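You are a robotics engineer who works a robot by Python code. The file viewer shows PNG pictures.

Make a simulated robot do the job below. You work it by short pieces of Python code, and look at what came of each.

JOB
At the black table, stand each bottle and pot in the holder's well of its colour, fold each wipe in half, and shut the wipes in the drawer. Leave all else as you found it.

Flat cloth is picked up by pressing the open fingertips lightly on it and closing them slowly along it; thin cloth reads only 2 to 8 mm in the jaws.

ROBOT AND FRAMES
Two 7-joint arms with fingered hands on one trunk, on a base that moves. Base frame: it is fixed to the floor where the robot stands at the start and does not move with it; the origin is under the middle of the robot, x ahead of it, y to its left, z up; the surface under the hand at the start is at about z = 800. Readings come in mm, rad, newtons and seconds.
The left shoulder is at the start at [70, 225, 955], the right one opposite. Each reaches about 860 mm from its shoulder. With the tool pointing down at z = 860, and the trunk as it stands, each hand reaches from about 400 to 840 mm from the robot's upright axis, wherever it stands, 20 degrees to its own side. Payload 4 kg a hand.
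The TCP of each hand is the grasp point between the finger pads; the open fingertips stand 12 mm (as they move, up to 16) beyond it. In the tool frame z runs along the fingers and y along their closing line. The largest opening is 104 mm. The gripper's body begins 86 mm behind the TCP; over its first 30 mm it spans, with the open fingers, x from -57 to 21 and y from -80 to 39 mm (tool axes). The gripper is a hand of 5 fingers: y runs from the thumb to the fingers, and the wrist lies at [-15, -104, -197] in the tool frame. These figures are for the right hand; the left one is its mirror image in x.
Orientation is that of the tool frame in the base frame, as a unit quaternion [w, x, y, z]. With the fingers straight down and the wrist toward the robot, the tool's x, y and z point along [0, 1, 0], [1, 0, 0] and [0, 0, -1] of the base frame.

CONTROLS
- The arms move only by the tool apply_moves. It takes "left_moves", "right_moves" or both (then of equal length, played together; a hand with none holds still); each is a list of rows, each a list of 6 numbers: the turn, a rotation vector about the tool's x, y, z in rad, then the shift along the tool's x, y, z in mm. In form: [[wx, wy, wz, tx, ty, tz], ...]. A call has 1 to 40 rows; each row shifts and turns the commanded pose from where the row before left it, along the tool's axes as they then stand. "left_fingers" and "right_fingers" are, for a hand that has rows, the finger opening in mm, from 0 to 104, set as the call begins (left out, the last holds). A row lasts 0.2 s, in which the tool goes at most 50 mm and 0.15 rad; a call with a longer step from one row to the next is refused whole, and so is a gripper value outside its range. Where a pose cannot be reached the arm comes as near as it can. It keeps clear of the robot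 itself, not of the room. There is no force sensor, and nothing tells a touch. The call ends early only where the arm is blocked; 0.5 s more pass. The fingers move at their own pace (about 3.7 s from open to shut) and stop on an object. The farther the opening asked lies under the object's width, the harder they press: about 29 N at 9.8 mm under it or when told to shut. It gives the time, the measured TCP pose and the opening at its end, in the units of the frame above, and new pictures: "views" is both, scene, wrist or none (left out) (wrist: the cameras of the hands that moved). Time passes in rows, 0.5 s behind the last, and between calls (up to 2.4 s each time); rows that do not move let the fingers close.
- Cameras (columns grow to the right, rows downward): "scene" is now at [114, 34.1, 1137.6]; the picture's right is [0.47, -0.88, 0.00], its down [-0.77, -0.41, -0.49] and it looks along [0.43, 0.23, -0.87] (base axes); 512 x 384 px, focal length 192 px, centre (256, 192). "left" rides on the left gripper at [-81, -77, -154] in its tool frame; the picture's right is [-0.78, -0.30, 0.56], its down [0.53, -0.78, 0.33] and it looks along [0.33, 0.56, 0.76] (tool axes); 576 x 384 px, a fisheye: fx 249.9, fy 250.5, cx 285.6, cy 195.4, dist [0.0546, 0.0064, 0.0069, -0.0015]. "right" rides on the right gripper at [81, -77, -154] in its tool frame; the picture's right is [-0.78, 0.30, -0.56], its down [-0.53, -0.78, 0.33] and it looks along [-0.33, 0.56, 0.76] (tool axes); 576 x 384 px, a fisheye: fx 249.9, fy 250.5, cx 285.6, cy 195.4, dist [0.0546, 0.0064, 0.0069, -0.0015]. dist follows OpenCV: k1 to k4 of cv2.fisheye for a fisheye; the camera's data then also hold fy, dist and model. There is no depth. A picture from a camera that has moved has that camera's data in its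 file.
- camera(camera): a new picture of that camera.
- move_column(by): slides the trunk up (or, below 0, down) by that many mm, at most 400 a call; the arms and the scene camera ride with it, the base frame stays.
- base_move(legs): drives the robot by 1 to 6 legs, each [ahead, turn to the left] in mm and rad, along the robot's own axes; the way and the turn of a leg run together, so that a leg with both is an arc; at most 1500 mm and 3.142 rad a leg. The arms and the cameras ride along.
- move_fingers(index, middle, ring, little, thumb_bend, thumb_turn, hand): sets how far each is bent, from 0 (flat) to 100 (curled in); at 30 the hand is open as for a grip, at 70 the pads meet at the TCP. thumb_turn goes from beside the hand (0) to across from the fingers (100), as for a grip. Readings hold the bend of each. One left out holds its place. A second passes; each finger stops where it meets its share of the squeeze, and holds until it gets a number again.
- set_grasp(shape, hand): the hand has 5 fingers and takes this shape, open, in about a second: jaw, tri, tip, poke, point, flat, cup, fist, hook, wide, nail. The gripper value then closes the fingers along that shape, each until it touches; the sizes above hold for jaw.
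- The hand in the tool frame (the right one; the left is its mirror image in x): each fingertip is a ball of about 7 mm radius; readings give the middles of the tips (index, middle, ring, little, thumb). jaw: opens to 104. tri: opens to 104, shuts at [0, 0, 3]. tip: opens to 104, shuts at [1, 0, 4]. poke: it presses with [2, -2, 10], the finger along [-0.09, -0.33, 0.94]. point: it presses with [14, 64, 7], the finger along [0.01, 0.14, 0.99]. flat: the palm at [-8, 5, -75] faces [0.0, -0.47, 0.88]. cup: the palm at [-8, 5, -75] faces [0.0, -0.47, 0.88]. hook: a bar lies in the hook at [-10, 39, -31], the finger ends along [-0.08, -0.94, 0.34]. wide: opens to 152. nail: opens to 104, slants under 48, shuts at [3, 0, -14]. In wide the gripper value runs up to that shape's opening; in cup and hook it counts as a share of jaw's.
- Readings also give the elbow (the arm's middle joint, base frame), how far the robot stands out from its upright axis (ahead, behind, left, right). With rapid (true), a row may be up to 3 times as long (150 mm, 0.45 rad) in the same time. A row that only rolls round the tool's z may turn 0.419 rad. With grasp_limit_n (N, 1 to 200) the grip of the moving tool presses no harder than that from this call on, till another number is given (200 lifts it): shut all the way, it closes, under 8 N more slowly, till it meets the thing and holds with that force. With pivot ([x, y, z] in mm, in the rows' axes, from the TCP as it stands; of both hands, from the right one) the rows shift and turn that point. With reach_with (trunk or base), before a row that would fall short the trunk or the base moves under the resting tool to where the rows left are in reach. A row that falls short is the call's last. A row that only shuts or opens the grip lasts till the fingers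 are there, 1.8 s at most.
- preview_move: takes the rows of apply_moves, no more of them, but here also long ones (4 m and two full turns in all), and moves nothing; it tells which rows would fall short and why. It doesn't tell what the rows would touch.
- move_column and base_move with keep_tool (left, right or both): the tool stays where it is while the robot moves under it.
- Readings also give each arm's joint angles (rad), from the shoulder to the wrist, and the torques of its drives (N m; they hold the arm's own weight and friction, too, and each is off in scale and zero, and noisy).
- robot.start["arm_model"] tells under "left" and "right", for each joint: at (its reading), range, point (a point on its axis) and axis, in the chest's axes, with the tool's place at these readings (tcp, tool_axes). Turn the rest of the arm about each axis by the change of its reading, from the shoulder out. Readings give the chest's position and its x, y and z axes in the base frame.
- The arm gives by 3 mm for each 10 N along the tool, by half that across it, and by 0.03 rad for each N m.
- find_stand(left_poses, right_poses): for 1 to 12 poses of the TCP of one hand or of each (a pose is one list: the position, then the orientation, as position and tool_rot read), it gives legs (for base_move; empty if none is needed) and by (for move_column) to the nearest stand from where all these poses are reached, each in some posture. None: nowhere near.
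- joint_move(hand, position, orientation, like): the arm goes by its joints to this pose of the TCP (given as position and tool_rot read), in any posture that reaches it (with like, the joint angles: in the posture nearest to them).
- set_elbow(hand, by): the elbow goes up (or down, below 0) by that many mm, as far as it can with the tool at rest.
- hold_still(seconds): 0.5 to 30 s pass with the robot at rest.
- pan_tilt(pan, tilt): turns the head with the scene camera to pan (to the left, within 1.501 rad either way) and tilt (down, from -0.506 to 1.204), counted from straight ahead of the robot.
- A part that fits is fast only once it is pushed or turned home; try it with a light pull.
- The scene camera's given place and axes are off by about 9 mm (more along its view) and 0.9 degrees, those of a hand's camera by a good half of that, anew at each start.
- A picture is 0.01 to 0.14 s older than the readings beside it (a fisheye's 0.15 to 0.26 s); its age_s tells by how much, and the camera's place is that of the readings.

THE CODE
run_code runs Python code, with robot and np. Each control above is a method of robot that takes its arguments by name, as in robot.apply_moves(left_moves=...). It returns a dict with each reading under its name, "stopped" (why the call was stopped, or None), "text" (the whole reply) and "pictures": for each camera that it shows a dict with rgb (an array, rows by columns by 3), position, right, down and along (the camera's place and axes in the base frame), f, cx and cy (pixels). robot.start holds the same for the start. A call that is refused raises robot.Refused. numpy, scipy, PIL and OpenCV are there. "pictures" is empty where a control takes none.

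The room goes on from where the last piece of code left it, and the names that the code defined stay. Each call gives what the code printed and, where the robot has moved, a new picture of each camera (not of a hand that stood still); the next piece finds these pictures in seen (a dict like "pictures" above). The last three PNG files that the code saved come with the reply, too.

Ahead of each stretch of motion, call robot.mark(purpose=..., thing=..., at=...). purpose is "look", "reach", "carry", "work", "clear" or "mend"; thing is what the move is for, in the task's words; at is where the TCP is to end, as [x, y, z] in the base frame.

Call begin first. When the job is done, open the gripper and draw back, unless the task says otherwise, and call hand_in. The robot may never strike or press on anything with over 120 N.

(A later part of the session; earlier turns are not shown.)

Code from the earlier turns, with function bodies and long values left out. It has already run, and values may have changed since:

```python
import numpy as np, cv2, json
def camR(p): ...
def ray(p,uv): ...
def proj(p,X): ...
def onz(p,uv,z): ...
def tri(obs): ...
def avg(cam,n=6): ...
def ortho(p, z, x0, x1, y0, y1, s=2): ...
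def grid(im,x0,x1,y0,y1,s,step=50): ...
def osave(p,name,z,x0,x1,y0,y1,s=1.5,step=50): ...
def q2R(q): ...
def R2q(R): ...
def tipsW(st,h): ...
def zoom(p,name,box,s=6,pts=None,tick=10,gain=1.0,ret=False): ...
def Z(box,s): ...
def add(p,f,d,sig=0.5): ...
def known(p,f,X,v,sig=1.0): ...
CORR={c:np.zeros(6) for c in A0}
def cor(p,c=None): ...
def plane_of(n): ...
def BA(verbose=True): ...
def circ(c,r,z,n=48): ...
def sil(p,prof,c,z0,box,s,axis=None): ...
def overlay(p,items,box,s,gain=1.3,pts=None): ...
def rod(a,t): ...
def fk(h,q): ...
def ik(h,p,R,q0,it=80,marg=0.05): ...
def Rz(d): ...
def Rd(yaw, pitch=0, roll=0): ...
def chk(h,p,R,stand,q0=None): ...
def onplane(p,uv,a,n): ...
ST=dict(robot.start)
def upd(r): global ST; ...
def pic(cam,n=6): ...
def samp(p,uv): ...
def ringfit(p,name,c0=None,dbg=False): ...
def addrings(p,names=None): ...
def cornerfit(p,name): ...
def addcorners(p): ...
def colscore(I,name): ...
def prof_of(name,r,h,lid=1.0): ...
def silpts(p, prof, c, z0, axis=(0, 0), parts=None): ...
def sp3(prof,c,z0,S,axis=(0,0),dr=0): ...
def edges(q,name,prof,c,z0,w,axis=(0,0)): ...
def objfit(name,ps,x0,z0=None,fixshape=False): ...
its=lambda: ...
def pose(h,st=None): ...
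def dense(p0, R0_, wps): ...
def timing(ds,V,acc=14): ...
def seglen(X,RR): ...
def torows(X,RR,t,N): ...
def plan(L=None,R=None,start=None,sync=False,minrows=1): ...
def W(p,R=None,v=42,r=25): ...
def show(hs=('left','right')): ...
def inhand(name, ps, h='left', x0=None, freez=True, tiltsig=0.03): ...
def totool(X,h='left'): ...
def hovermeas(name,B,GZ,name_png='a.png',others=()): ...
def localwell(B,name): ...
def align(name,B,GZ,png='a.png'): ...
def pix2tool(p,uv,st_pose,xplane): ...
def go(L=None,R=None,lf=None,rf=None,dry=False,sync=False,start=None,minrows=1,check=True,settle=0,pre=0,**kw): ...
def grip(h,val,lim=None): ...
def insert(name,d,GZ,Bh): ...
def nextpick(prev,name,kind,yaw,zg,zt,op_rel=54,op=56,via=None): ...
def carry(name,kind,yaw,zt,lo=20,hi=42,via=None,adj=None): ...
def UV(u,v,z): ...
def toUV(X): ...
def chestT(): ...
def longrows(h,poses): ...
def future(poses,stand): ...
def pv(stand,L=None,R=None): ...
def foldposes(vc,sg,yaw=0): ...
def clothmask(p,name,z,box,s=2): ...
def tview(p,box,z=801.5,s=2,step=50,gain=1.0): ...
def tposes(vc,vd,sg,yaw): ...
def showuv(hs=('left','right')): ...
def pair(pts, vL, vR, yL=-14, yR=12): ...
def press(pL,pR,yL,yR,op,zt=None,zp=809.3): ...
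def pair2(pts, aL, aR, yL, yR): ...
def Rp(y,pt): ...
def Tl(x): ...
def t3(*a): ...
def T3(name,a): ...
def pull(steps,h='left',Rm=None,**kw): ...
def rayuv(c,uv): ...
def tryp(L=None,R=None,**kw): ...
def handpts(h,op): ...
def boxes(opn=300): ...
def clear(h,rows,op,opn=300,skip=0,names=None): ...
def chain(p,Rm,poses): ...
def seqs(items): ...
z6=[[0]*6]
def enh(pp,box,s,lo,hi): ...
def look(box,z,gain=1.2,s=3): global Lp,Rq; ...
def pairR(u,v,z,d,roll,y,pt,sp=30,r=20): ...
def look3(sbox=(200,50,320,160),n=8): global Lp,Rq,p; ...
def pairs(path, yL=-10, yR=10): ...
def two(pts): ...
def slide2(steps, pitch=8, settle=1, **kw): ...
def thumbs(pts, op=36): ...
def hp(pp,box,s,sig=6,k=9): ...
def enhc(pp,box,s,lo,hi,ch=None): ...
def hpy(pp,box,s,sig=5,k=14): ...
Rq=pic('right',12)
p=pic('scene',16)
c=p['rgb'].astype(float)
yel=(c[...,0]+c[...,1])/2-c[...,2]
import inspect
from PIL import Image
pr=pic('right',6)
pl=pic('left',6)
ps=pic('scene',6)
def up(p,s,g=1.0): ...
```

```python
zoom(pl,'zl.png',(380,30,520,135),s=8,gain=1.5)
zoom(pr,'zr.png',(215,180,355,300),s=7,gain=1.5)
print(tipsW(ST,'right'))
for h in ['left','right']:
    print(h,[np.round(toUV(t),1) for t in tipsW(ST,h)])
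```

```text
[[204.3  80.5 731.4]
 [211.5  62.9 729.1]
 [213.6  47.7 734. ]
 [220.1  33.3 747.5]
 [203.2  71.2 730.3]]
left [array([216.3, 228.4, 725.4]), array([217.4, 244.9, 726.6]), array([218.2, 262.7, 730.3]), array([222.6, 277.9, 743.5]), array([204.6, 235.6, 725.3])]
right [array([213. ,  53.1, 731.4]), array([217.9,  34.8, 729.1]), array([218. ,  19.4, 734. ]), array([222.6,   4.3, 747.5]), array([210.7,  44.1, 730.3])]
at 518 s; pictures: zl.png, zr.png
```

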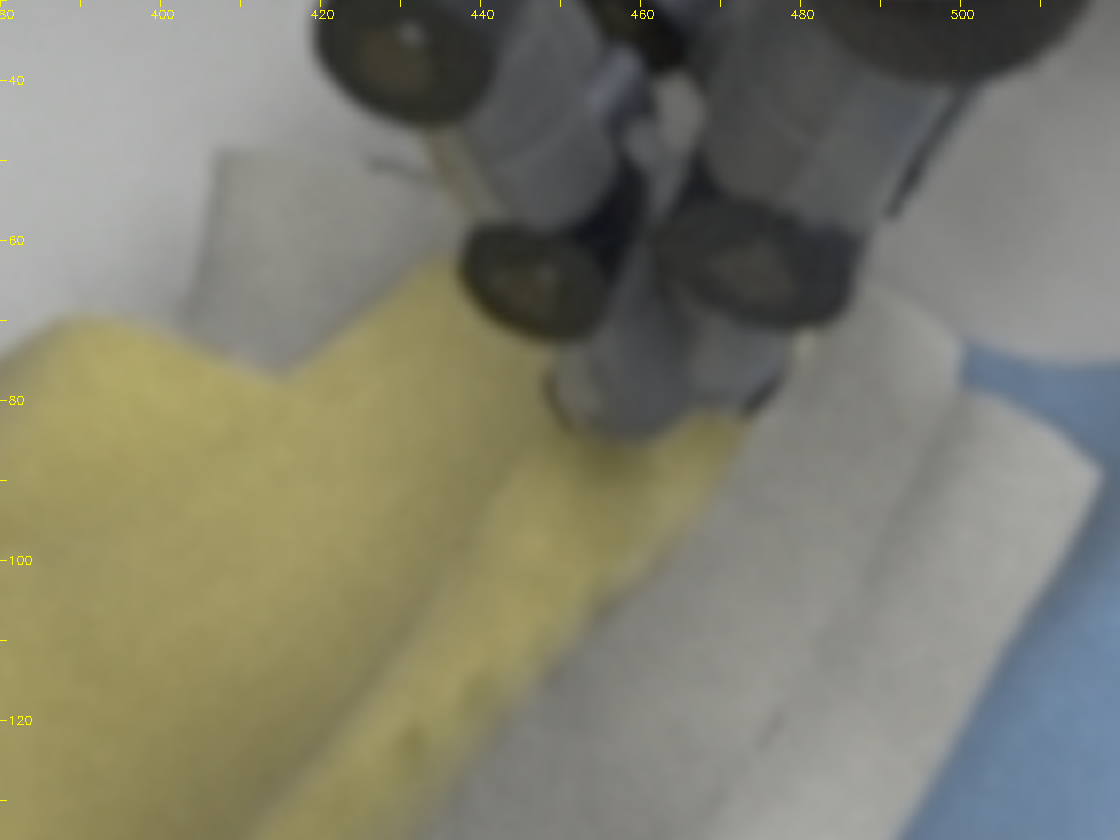

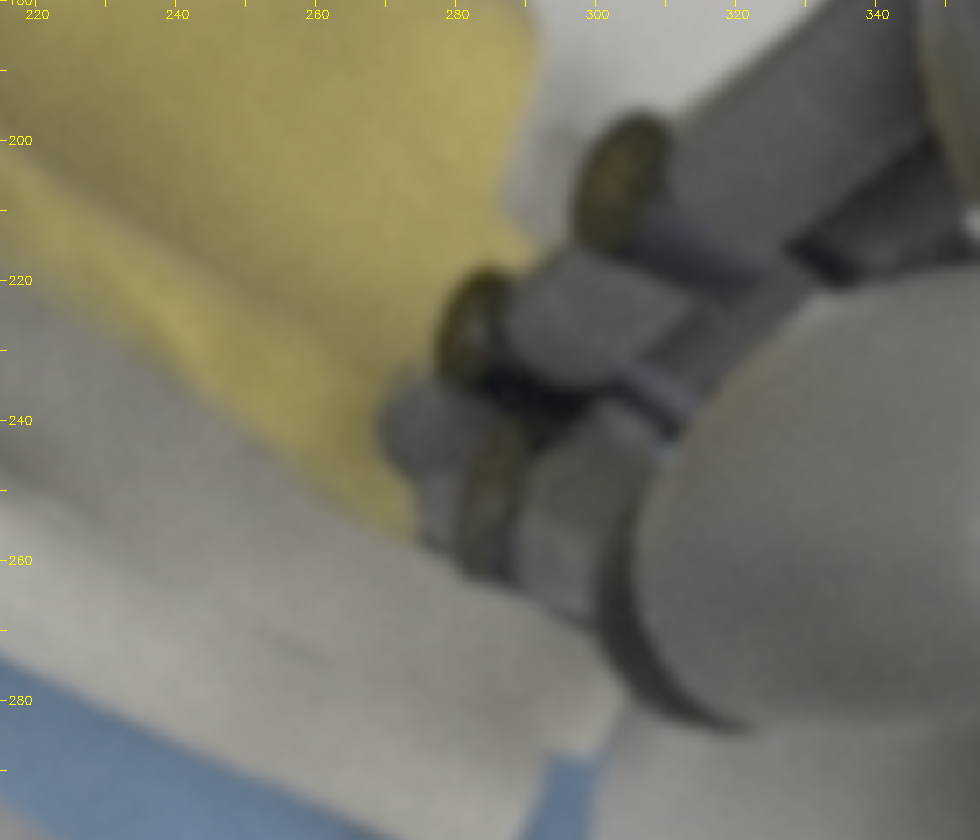

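```python
def ortho(p,box,z,s=4,g=1.4):
    import cv2
    from PIL import ImageDraw
    u0,u1,v0,v1=box
    H=int((u1-u0)*s); Wd=int((v1-v0)*s)
    uu=u1-(np.arange(H)+.5)/s; vv=v1-(np.arange(Wd)+.5)/s
    U,V=np.meshgrid(uu,vv,indexing='ij')
    o=UV(0,0,0); eu=np.array(UV(1,0,0))-o; ev=np.array(UV(0,1,0))-o
    X=np.array(o)[None,None]+U[...,None]*eu+V[...,None]*ev; X[...,2]=z
    return X
print(pr['cam'], pr['position'], toUV(pr['position']), toUV(pl['position']))
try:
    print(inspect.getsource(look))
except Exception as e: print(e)
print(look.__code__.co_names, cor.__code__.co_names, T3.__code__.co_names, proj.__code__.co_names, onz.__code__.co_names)
print(proj(pr,UV(213,53.1,731.4)), proj(pl,UV(213,53.1,731.4)))
print(proj(cor(pr),UV(213,53.1,731.4)), proj(cor(pl),UV(213,53.1,731.4)))
look((150,340,-10,280),695,gain=1.4)
```

```text
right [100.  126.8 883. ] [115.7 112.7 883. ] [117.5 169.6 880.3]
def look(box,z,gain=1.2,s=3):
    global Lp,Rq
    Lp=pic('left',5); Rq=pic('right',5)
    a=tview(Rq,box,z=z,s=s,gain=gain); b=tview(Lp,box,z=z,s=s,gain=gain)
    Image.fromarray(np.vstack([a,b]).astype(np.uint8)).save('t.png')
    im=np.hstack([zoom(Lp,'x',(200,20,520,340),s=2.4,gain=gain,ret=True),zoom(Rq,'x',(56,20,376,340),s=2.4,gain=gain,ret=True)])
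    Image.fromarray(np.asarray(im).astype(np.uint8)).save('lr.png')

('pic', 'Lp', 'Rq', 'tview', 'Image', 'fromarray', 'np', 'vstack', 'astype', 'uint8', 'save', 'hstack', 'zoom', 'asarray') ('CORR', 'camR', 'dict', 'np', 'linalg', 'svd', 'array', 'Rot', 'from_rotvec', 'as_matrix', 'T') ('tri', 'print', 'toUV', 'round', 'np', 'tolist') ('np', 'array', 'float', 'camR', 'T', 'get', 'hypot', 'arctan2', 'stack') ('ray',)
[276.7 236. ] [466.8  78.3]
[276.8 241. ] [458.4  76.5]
at 518 s; pictures: t.png, lr.png
```

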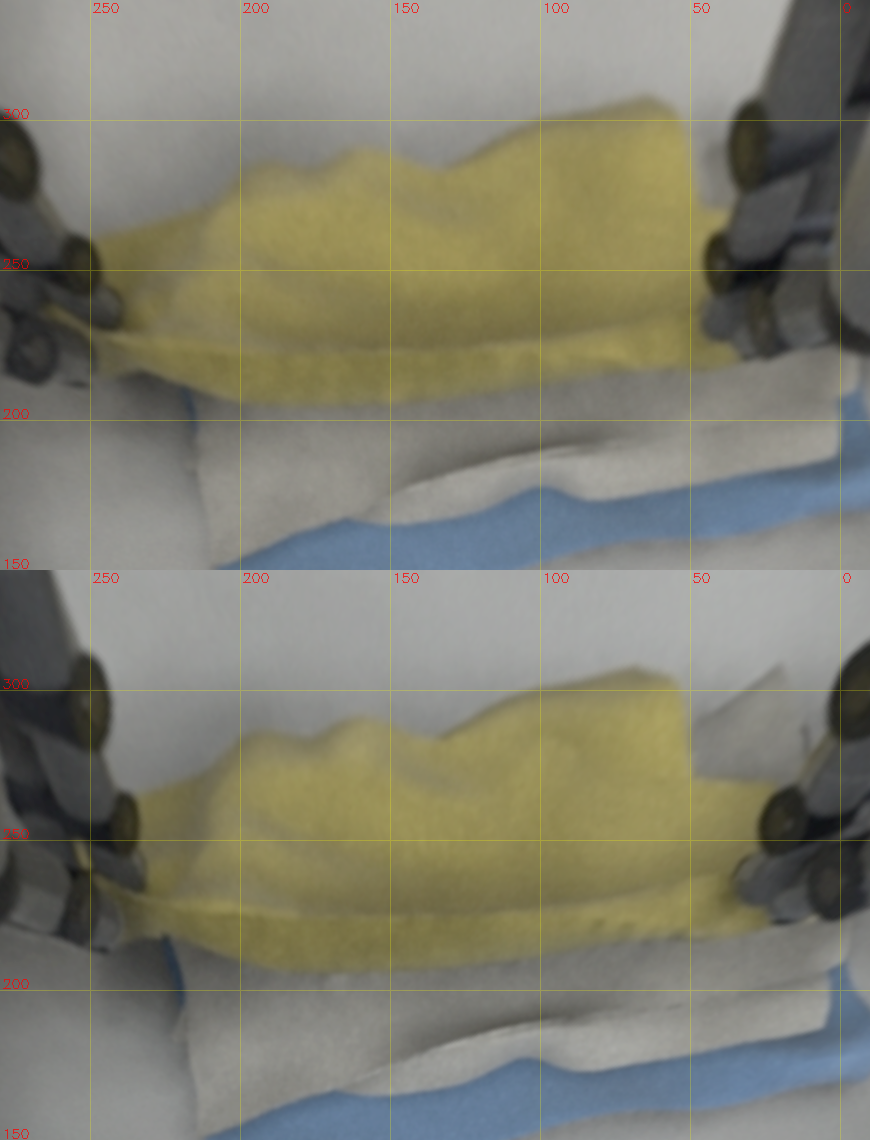

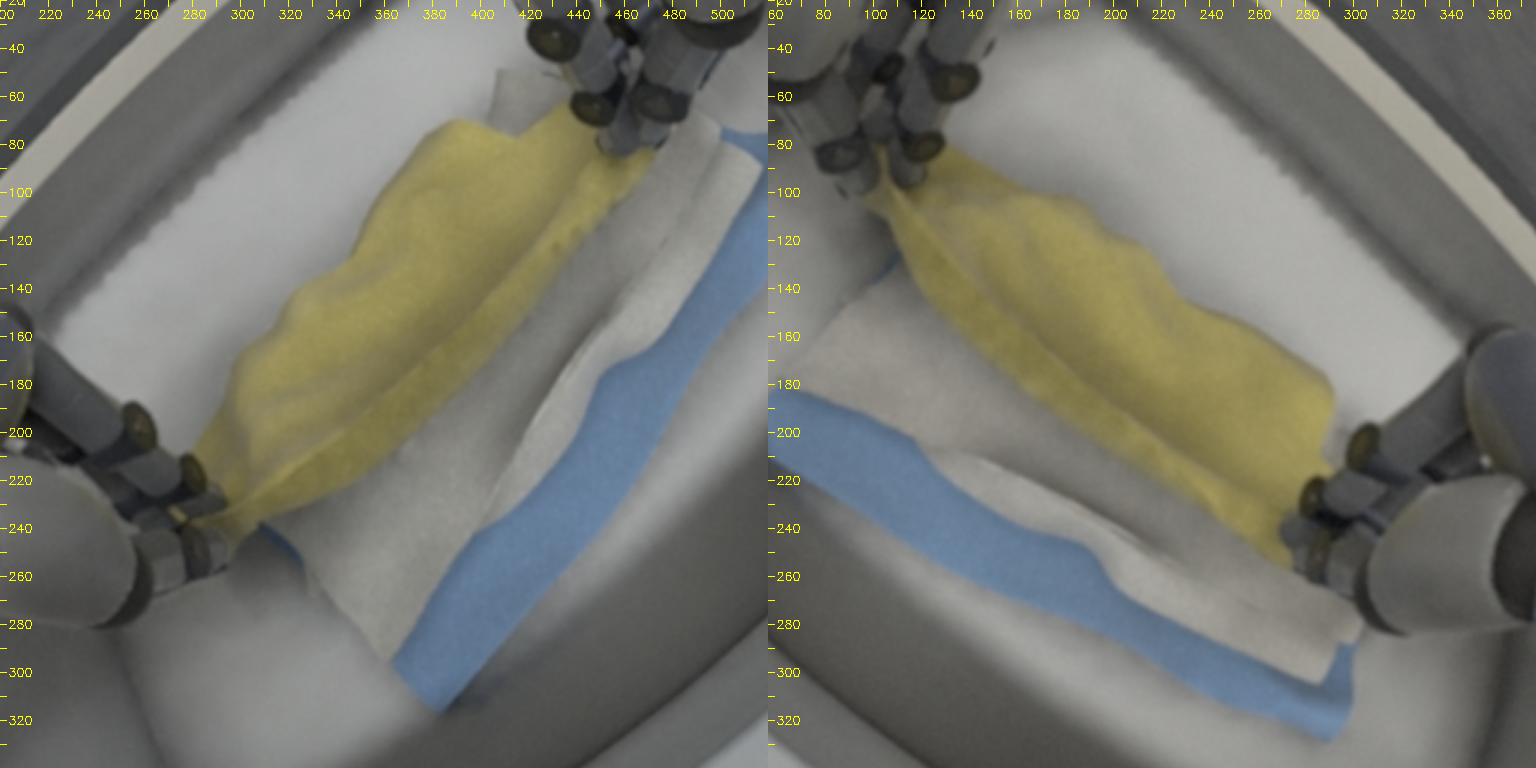

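```python
robot.mark(purpose="mend",thing="yellow wipe",at=list(map(float,UV(232,47,699.5))))
r=go(R=[W(UV(226,47,720),Rp(10,3),v=4,r=6),W(UV(232,47,699.5),Rp(10,3),v=7,r=4)],rf=30,settle=1)
showuv()
for h in ['right']:
    print(h,[np.round(toUV(t),1) for t in tipsW(ST,h)])
pr=pic('right',6); pl=pic('left',6)
zoom(pl,'zl.png',(370,40,510,145),s=8,gain=1.5)
zoom(pr,'zr.png',(215,180,355,300),s=7,gain=1.5)
```

```text
right [224.4  76.4 699.6] yaw/pitch/roll [17.4  3.2 -0.6] open 29.9 elbow [171.0, -262.0, 984.0] q [1.35, 0.54, -1.92, 2.13, -2.72, 1.33, -1.44]
t 520.0 base [-229.5, 71.3, 0.132] chest z 1054.6
left uv [213.7 235.3 730.2] ypr [-9.9  2.8  0.3] open 0.0 tips z [725.1 726.3 730.  743.2 725. ] tq [11.26, 2.46, 5.98, 2.58, -0.87, 0.18, 0.01]
right uv [232.5  46.5 699.6] ypr [ 9.9  3.2 -0.6] open 29.9 tips z [696.6 697.  700.6 714.  694.9] tq [13.94, -0.43, 5.42, 2.29, -0.76, 0.11, 0.21]
right [array([253.6,  56. , 696.6]), array([256.,  40., 697.]), array([258. ,  22.5, 700.6]), array([263.6,   8.2, 714. ]), array([210.4,  41.7, 694.9])]
at 520 s; pictures: scene, right, zl.png, zr.png
```

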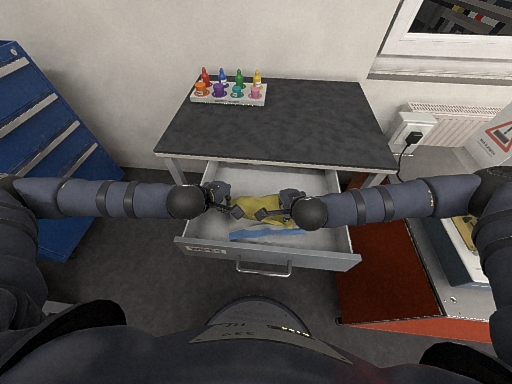

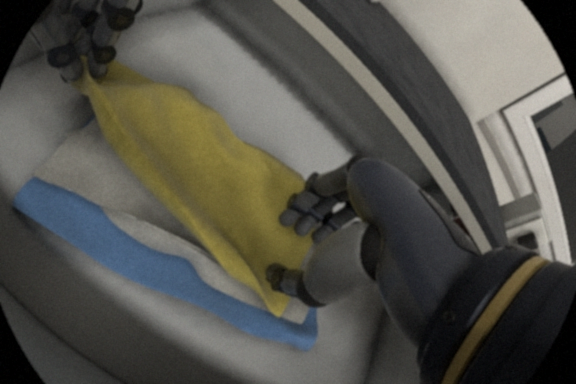

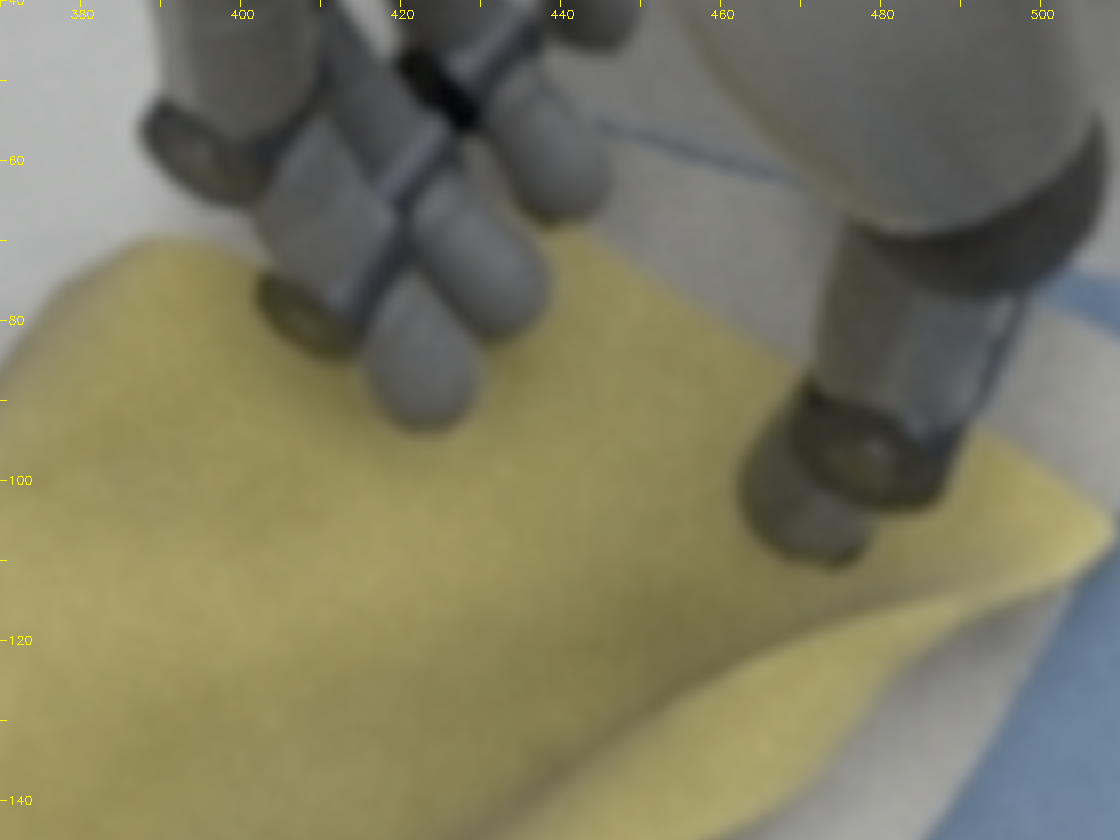

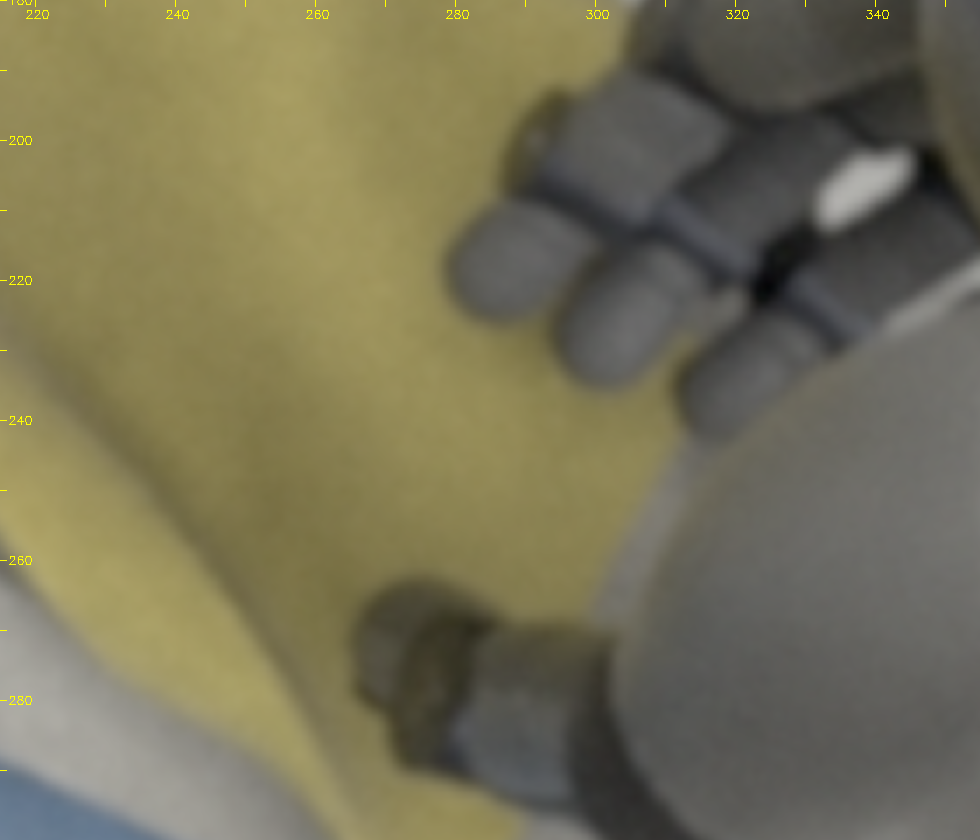

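```python
look((140,330,-10,280),695,gain=1.4)
```

```text
at 520 s; pictures: t.png, lr.png
```

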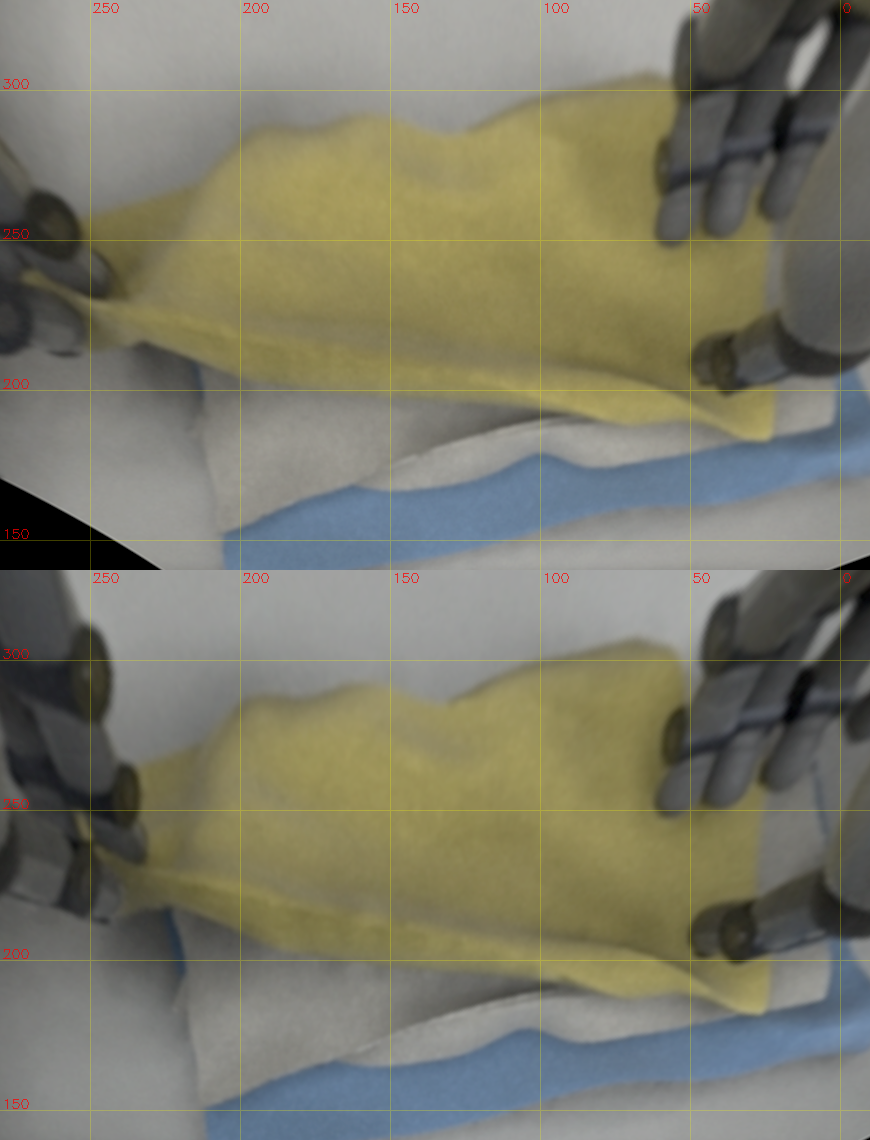

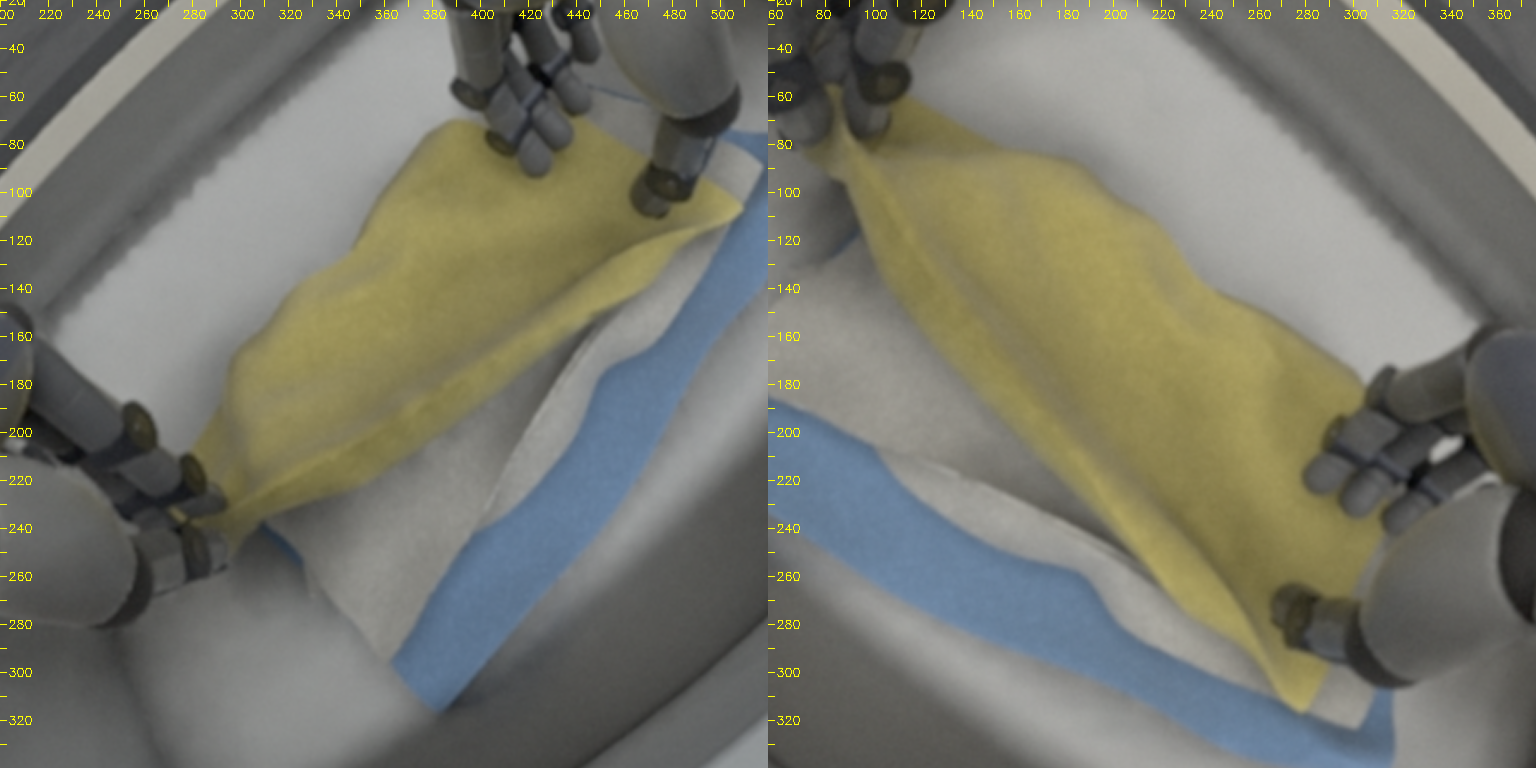

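```python
pr=pic('right',8); pl=pic('left',8); ps=pic('scene',8)
zoom(pl,'zl.png',(420,70,540,170),s=9,gain=1.5)
zoom(pr,'zr.png',(200,240,330,345),s=8,gain=1.5)
zoom(ps,'zs.png',(220,180,320,250),s=11,gain=1.3)
```

```text
at 520 s; pictures: zl.png, zr.png, zs.png
```

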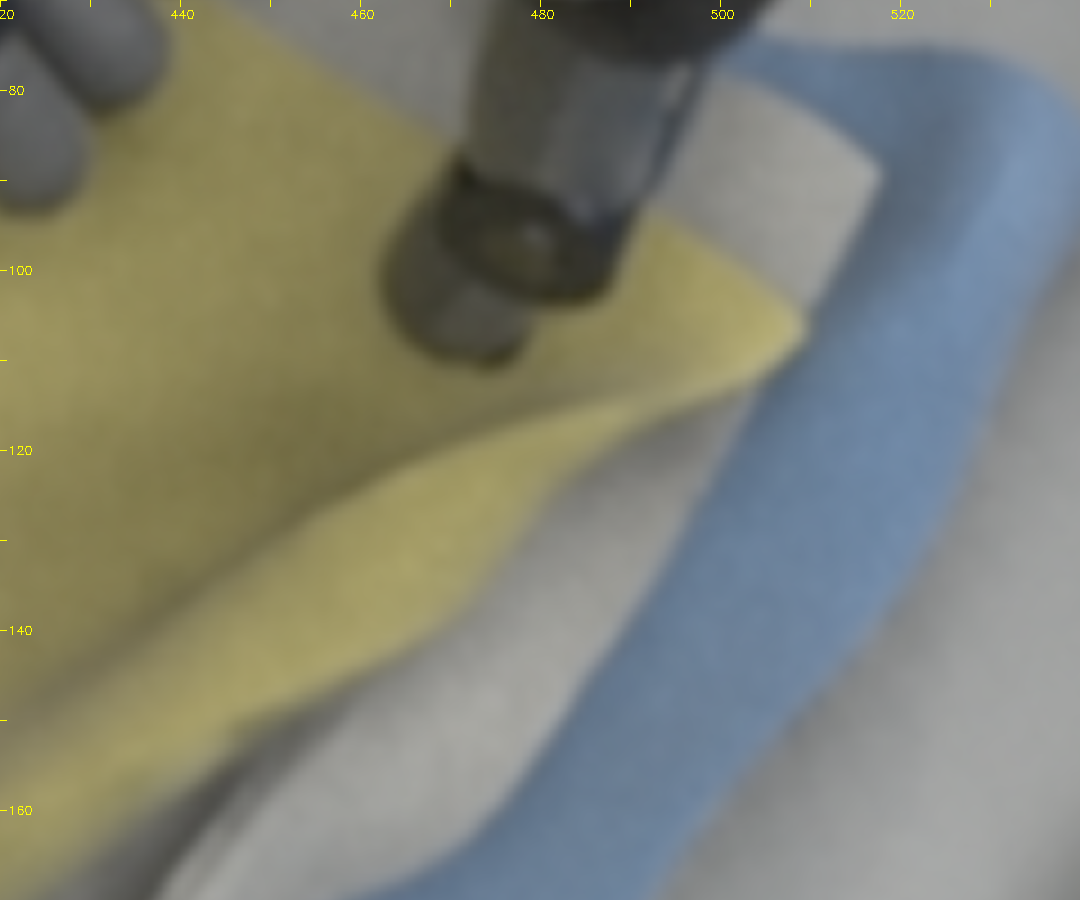

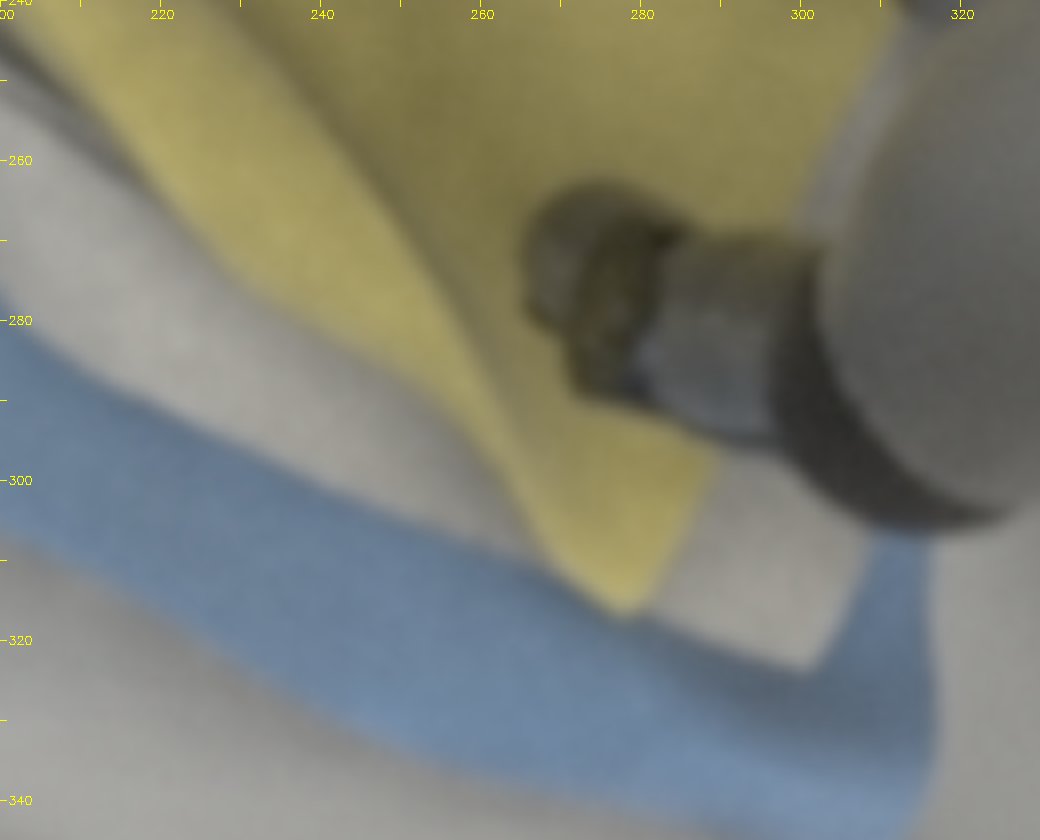

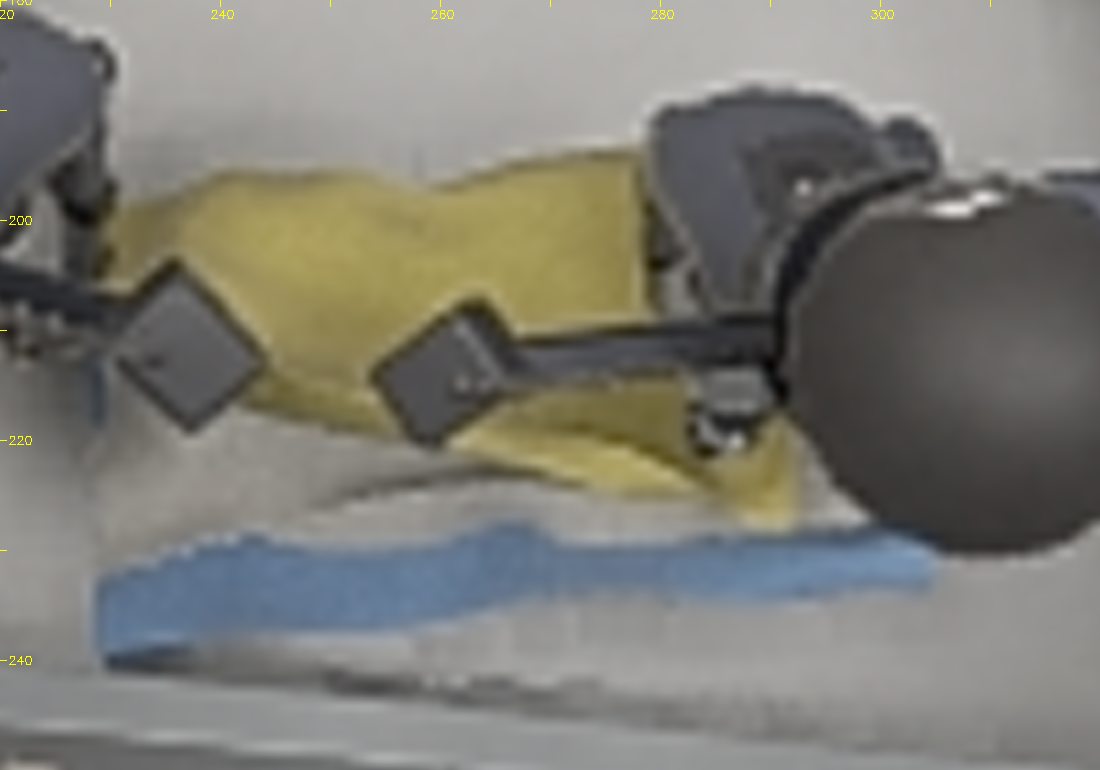

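```python
print(pr.get('cam'), ps.get('cam'), list(CORR.keys()))
T3('ycorner',[(pl,(509,106.5)),(pr,(278.5,316.5))])
T3('ycorner3',[(pl,(509,106.5)),(pr,(278.5,316.5)),(ps,(291.5,227.5))])
T3('wcorner',[(pl,(517.5,89.5)),(pr,(301,323.5))])
# silhouettes: rays of lip top and near boundary
for name,p,pts in [('L liptop',pl,[(490,114),(470,118.5),(450,131)]),('L near',pl,[(490,117.5),(480,127),(470,138),(450,149)]),
                   ('R liptop',pr,[(264,294),(255,275),(243,257),(230,242)]),('R near',pr,[(262,298),(250,288),(232,276),(218,260)]),
                   ('S liptop',ps,[(283,222),(278,220),(272,219),(265,219)]),('S near',ps,[(283,224.5),(276,225),(268,223),(260,220.5)])]:
    for q in pts:
        print(name,q,[toUV(onz(p,np.array(q,float),z))[:2].round(0).tolist() for z in (685,695,705,715)])
```

```text
right scene ['scene', 'left', 'right']
ycorner [192.5  11.4 674.1] [[4.5, 1.2], [0.5, -5.2]]
ycorner3 [189.3  15.9 679.9] [[5.4, 1.8], [-1.1, -4.6], [0.2, -0.6]]
wcorner [198.6 -13.  672.1] [[4.2, 0.8], [0.1, -4.6]]
L liptop (490, 114) [[200.0, 39.0], [196.0, 45.0], [192.0, 52.0], [188.0, 59.0]]
L liptop (470, 118.5) [[211.0, 54.0], [206.0, 60.0], [201.0, 65.0], [196.0, 71.0]]
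L liptop (450, 131) [[216.0, 75.0], [211.0, 80.0], [206.0, 85.0], [201.0, 89.0]]
L near (490, 117.5) [[198.0, 42.0], [194.0, 48.0], [190.0, 55.0], [186.0, 61.0]]
L near (480, 127) [[199.0, 55.0], [194.0, 61.0], [190.0, 67.0], [186.0, 73.0]]
L near (470, 138) [[198.0, 69.0], [194.0, 74.0], [190.0, 79.0], [186.0, 85.0]]
L near (450, 149) [[204.0, 88.0], [199.0, 93.0], [195.0, 97.0], [190.0, 101.0]]
R liptop (264, 294) [[193.0, 36.0], [189.0, 40.0], [186.0, 45.0], [182.0, 50.0]]
R liptop (255, 275) [[201.0, 49.0], [197.0, 53.0], [193.0, 57.0], [188.0, 61.0]]
R liptop (243, 257) [[206.0, 64.0], [202.0, 67.0], [197.0, 70.0], [193.0, 73.0]]
R liptop (230, 242) [[209.0, 78.0], [205.0, 80.0], [200.0, 83.0], [195.0, 85.0]]
R near (262, 298) [[190.0, 36.0], [186.0, 40.0], [183.0, 45.0], [179.0, 50.0]]
R near (250, 288) [[191.0, 48.0], [187.0, 52.0], [183.0, 56.0], [180.0, 60.0]]
R near (232, 276) [[190.0, 64.0], [186.0, 67.0], [183.0, 70.0], [179.0, 73.0]]
R near (218, 260) [[193.0, 78.0], [189.0, 80.0], [185.0, 83.0], [182.0, 85.0]]
S liptop (283, 222) [[201.0, 45.0], [196.0, 46.0], [191.0, 47.0], [186.0, 48.0]]
S liptop (278, 220) [[207.0, 61.0], [202.0, 62.0], [196.0, 63.0], [191.0, 63.0]]
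S liptop (272, 219) [[209.0, 81.0], [203.0, 81.0], [198.0, 81.0], [193.0, 82.0]]
S liptop (265, 219) [[207.0, 103.0], [201.0, 103.0], [196.0, 103.0], [191.0, 103.0]]
S near (283, 224.5) [[192.0, 44.0], [187.0, 46.0], [182.0, 47.0], [177.0, 48.0]]
S near (276, 225) [[189.0, 67.0], [184.0, 67.0], [179.0, 68.0], [174.0, 69.0]]
S near (268, 223) [[193.0, 93.0], [188.0, 93.0], [183.0, 93.0], [178.0, 93.0]]
S near (260, 220.5) [[200.0, 119.0], [194.0, 119.0], [189.0, 119.0], [184.0, 118.0]]
at 520 s; pictures: none, as the robot has not moved
```

```python
cl,cr,cs=cor(pl),cor(pr),cor(ps)
T3('ycorner',[(cl,(509,106.5)),(cr,(278.5,316.5))])
T3('ycorner3',[(cl,(509,106.5)),(cr,(278.5,316.5)),(cs,(291.5,227.5))])
T3('wcorner',[(cl,(517.5,89.5)),(cr,(301,323.5))])
for name,p,pts in [('L liptop',cl,[(490,114),(470,118.5),(450,131)]),('L near',cl,[(490,117.5),(480,127),(470,138),(450,149)]),
                   ('R liptop',cr,[(264,294),(255,275),(243,257),(230,242)]),('R near',cr,[(262,298),(250,288),(232,276),(218,260)]),
                   ('S liptop',cs,[(283,222),(278,220),(272,219),(265,219)]),('S near',cs,[(283,224.5),(276,225),(268,223),(260,220.5)])]:
    for q in pts:
        print(name,q,[toUV(onz(p,np.array(q,float),z))[:2].round(0).tolist() for z in (685,695,705,715)])
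print(toUV(cs['position']),toUV(cl['position']),toUV(cr['position']))
```

```text
ycorner [187.8  16.  681.8] [[-0.2, -0.1], [-0.0, 0.2]]
ycorner3 [186.8  18.3 685.4] [[-0.2, -0.6], [-0.1, -0.1], [-0.0, 0.2]]
wcorner [195.1 -10.8 675.7] [[-0.2, -0.1], [-0.0, 0.3]]
L liptop (490, 114) [[194.0, 36.0], [190.0, 42.0], [186.0, 49.0], [182.0, 56.0]]
L liptop (470, 118.5) [[205.0, 51.0], [200.0, 57.0], [195.0, 63.0], [191.0, 69.0]]
L liptop (450, 131) [[209.0, 72.0], [204.0, 77.0], [200.0, 82.0], [195.0, 86.0]]
L near (490, 117.5) [[192.0, 39.0], [188.0, 45.0], [184.0, 52.0], [180.0, 59.0]]
L near (480, 127) [[193.0, 52.0], [189.0, 58.0], [185.0, 64.0], [180.0, 70.0]]
L near (470, 138) [[192.0, 66.0], [188.0, 71.0], [184.0, 76.0], [180.0, 82.0]]
L near (450, 149) [[198.0, 85.0], [193.0, 89.0], [189.0, 93.0], [185.0, 98.0]]
R liptop (264, 294) [[195.0, 38.0], [192.0, 42.0], [188.0, 47.0], [185.0, 52.0]]
R liptop (255, 275) [[203.0, 51.0], [199.0, 55.0], [195.0, 59.0], [191.0, 63.0]]
R liptop (243, 257) [[209.0, 67.0], [205.0, 70.0], [200.0, 73.0], [196.0, 75.0]]
R liptop (230, 242) [[212.0, 81.0], [208.0, 83.0], [203.0, 85.0], [198.0, 87.0]]
R near (262, 298) [[192.0, 38.0], [188.0, 42.0], [185.0, 47.0], [182.0, 52.0]]
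R near (250, 288) [[193.0, 50.0], [189.0, 54.0], [186.0, 58.0], [183.0, 62.0]]
R near (232, 276) [[192.0, 66.0], [189.0, 69.0], [185.0, 72.0], [182.0, 75.0]]
R near (218, 260) [[195.0, 81.0], [192.0, 83.0], [188.0, 85.0], [185.0, 87.0]]
S liptop (283, 222) [[205.0, 46.0], [199.0, 47.0], [194.0, 48.0], [189.0, 49.0]]
S liptop (278, 220) [[210.0, 62.0], [205.0, 63.0], [199.0, 64.0], [194.0, 65.0]]
S liptop (272, 219) [[212.0, 82.0], [206.0, 82.0], [201.0, 83.0], [196.0, 83.0]]
S liptop (265, 219) [[210.0, 105.0], [204.0, 105.0], [199.0, 105.0], [193.0, 105.0]]
S near (283, 224.5) [[195.0, 45.0], [190.0, 47.0], [185.0, 48.0], [180.0, 49.0]]
S near (276, 225) [[191.0, 68.0], [186.0, 69.0], [181.0, 69.0], [176.0, 70.0]]
S near (268, 223) [[196.0, 94.0], [191.0, 94.0], [186.0, 95.0], [180.0, 95.0]]
S near (260, 220.5) [[202.0, 121.0], [197.0, 121.0], [192.0, 120.0], [186.0, 120.0]]
[ -94.7  107.9 1246.3] [114.6 166.1 878. ] [135.3 115.9 852.9]
at 520 s; pictures: none, as the robot has not moved
```

```python
Rr=Rp(10,3)
path=[W(UV(230,48,716),Rr,v=12,r=8),W(UV(201,53,716),Rr,v=14,r=8),W(UV(201,53,693.5),Rr,v=8,r=4)]
print(tryp(None,path+[W(UV(186,50.5,693.5),Rr,v=8,r=0)],sync=True))
```

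```text
(9, 'every row is in reach')
at 520 s; pictures: scene
```

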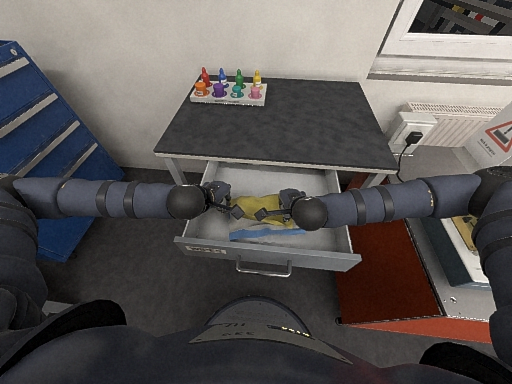

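```python
robot.mark(purpose="mend",thing="yellow wipe",at=list(map(float,UV(201,53,693.5))))
r=go(R=path,settle=1)
showuv()
print([np.round(toUV(t),1) for t in tipsW(ST,'right')])
pr=pic('right',6); pl=pic('left',6)
zoom(pl,'zl.png',(410,60,550,165),s=8,gain=1.5)
zoom(pr,'zr.png',(205,190,345,310),s=7,gain=1.5)
```

```text
right [192.6  79.1 693.8] yaw/pitch/roll [17.9  2.9 -0.6] open 29.9 elbow [172.0, -253.0, 977.0] q [1.33, 0.51, -1.96, 2.19, -2.75, 1.4, -1.38]
t 521.8 base [-229.5, 71.3, 0.132] chest z 1053.9
left uv [213.9 235.4 730.2] ypr [-9.9  2.8  0.3] open 0.0 tips z [725.1 726.3 730.  743.2 725. ] tq [11.24, 2.08, 6.26, 2.72, -0.83, 0.16, 0.03]
right uv [201.3  53.3 693.8] ypr [10.4  2.9 -0.6] open 29.9 tips z [690.7 691.1 694.7 708.  689.2] tq [13.08, 0.05, 4.85, 2.66, -0.86, 0.03, 0.17]
[array([222.3,  63. , 690.7]), array([224.8,  47.1, 691.1]), array([227.1,  29.6, 694.7]), array([232.9,  15.3, 708. ]), array([179.2,  48.3, 689.2])]
at 522 s; pictures: scene, right, zl.png, zr.png
```

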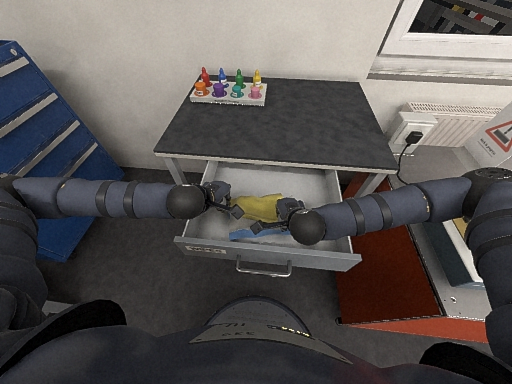

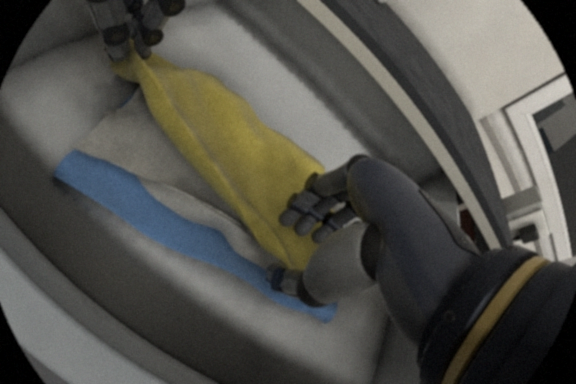

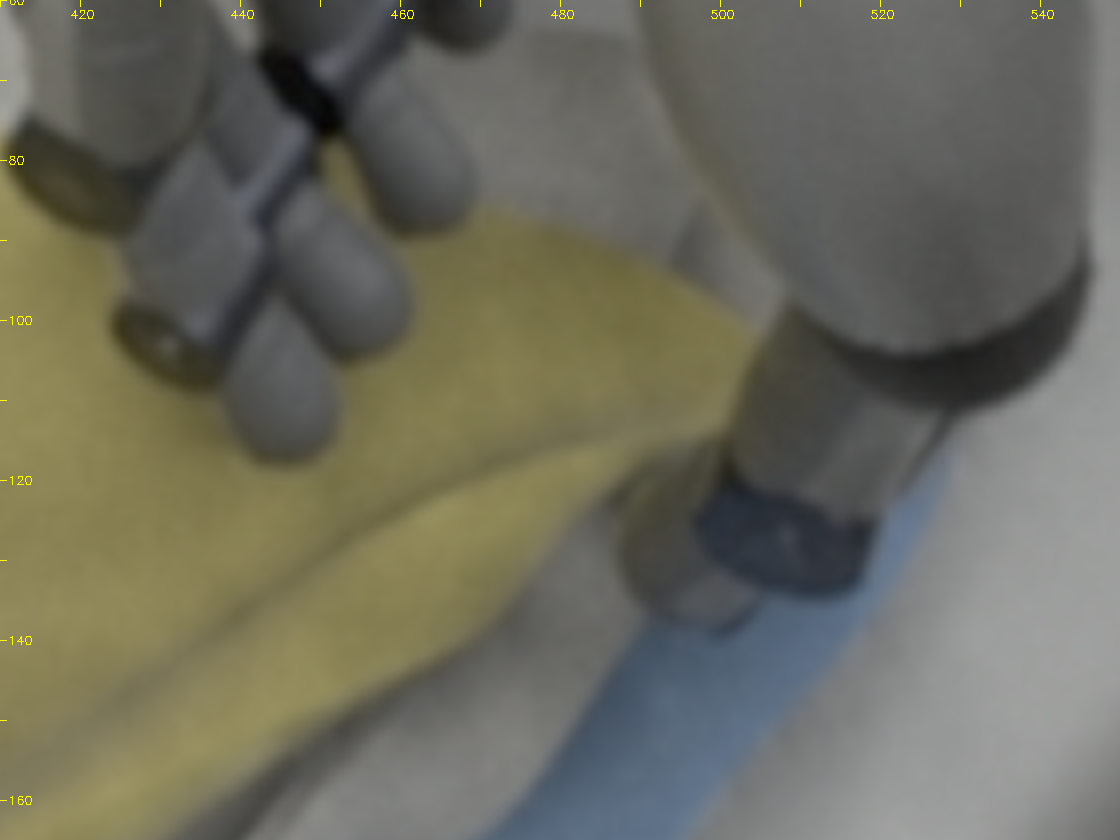

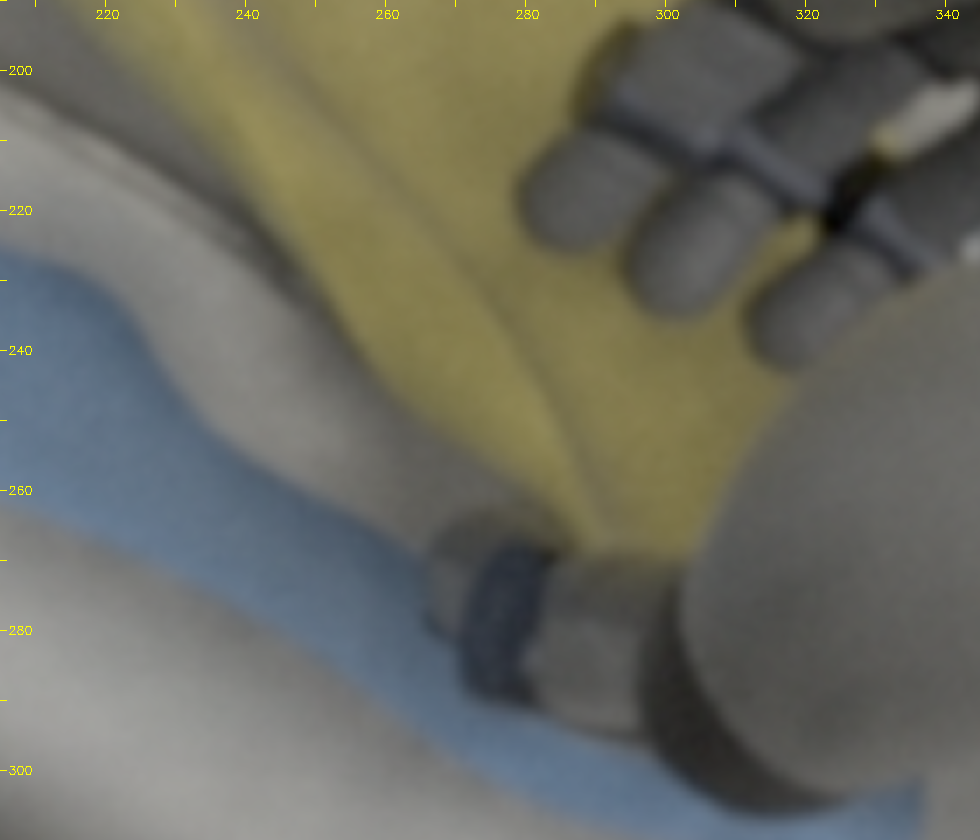

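```python
rows=[[0,0,0,0,-2.0,0.5]]*4+[[0,0,0,0,-2.0,0]]*2+z6*3
r=robot.apply_moves(right_moves=rows,right_fingers=0,grasp_limit_n=20); upd(r)
showuv()
print(ST['right_fingertips'], ST['left_fingertips'])
pr=pic('right',6); pl=pic('left',6)
zoom(pl,'zl.png',(410,60,550,165),s=8,gain=1.5)
zoom(pr,'zr.png',(205,190,345,310),s=7,gain=1.5)
```

```text
left uv [213.7 235.3 730.2] ypr [-9.9  2.8  0.3] open 0.0 tips z [725.1 726.3 730.  743.2 725. ] tq [11.31, 1.85, 6.23, 2.49, -0.89, 0.08, -0.02]
right uv [189.5  51.4 691.5] ypr [10.4  2.9 -0.6] open 0.0 tips z [687.5 687.2 691.2 704.1 686.8] tq [13.36, -0.35, 4.45, 2.69, -0.49, 0.13, 0.13]
[[7.9, 3.1, 4.1], [-11.0, 3.2, 4.6], [-28.0, 0.6, 0.6], [-42.8, 1.8, -12.1], [0.2, -6.5, 4.4]] [[-6.6, 3.4, 5.2], [9.9, 1.7, 4.0], [27.5, -0.4, 0.3], [43.3, 2.0, -12.7], [-1.5, -9.4, 4.7]]
at 524 s; pictures: scene, right, zl.png, zr.png
```

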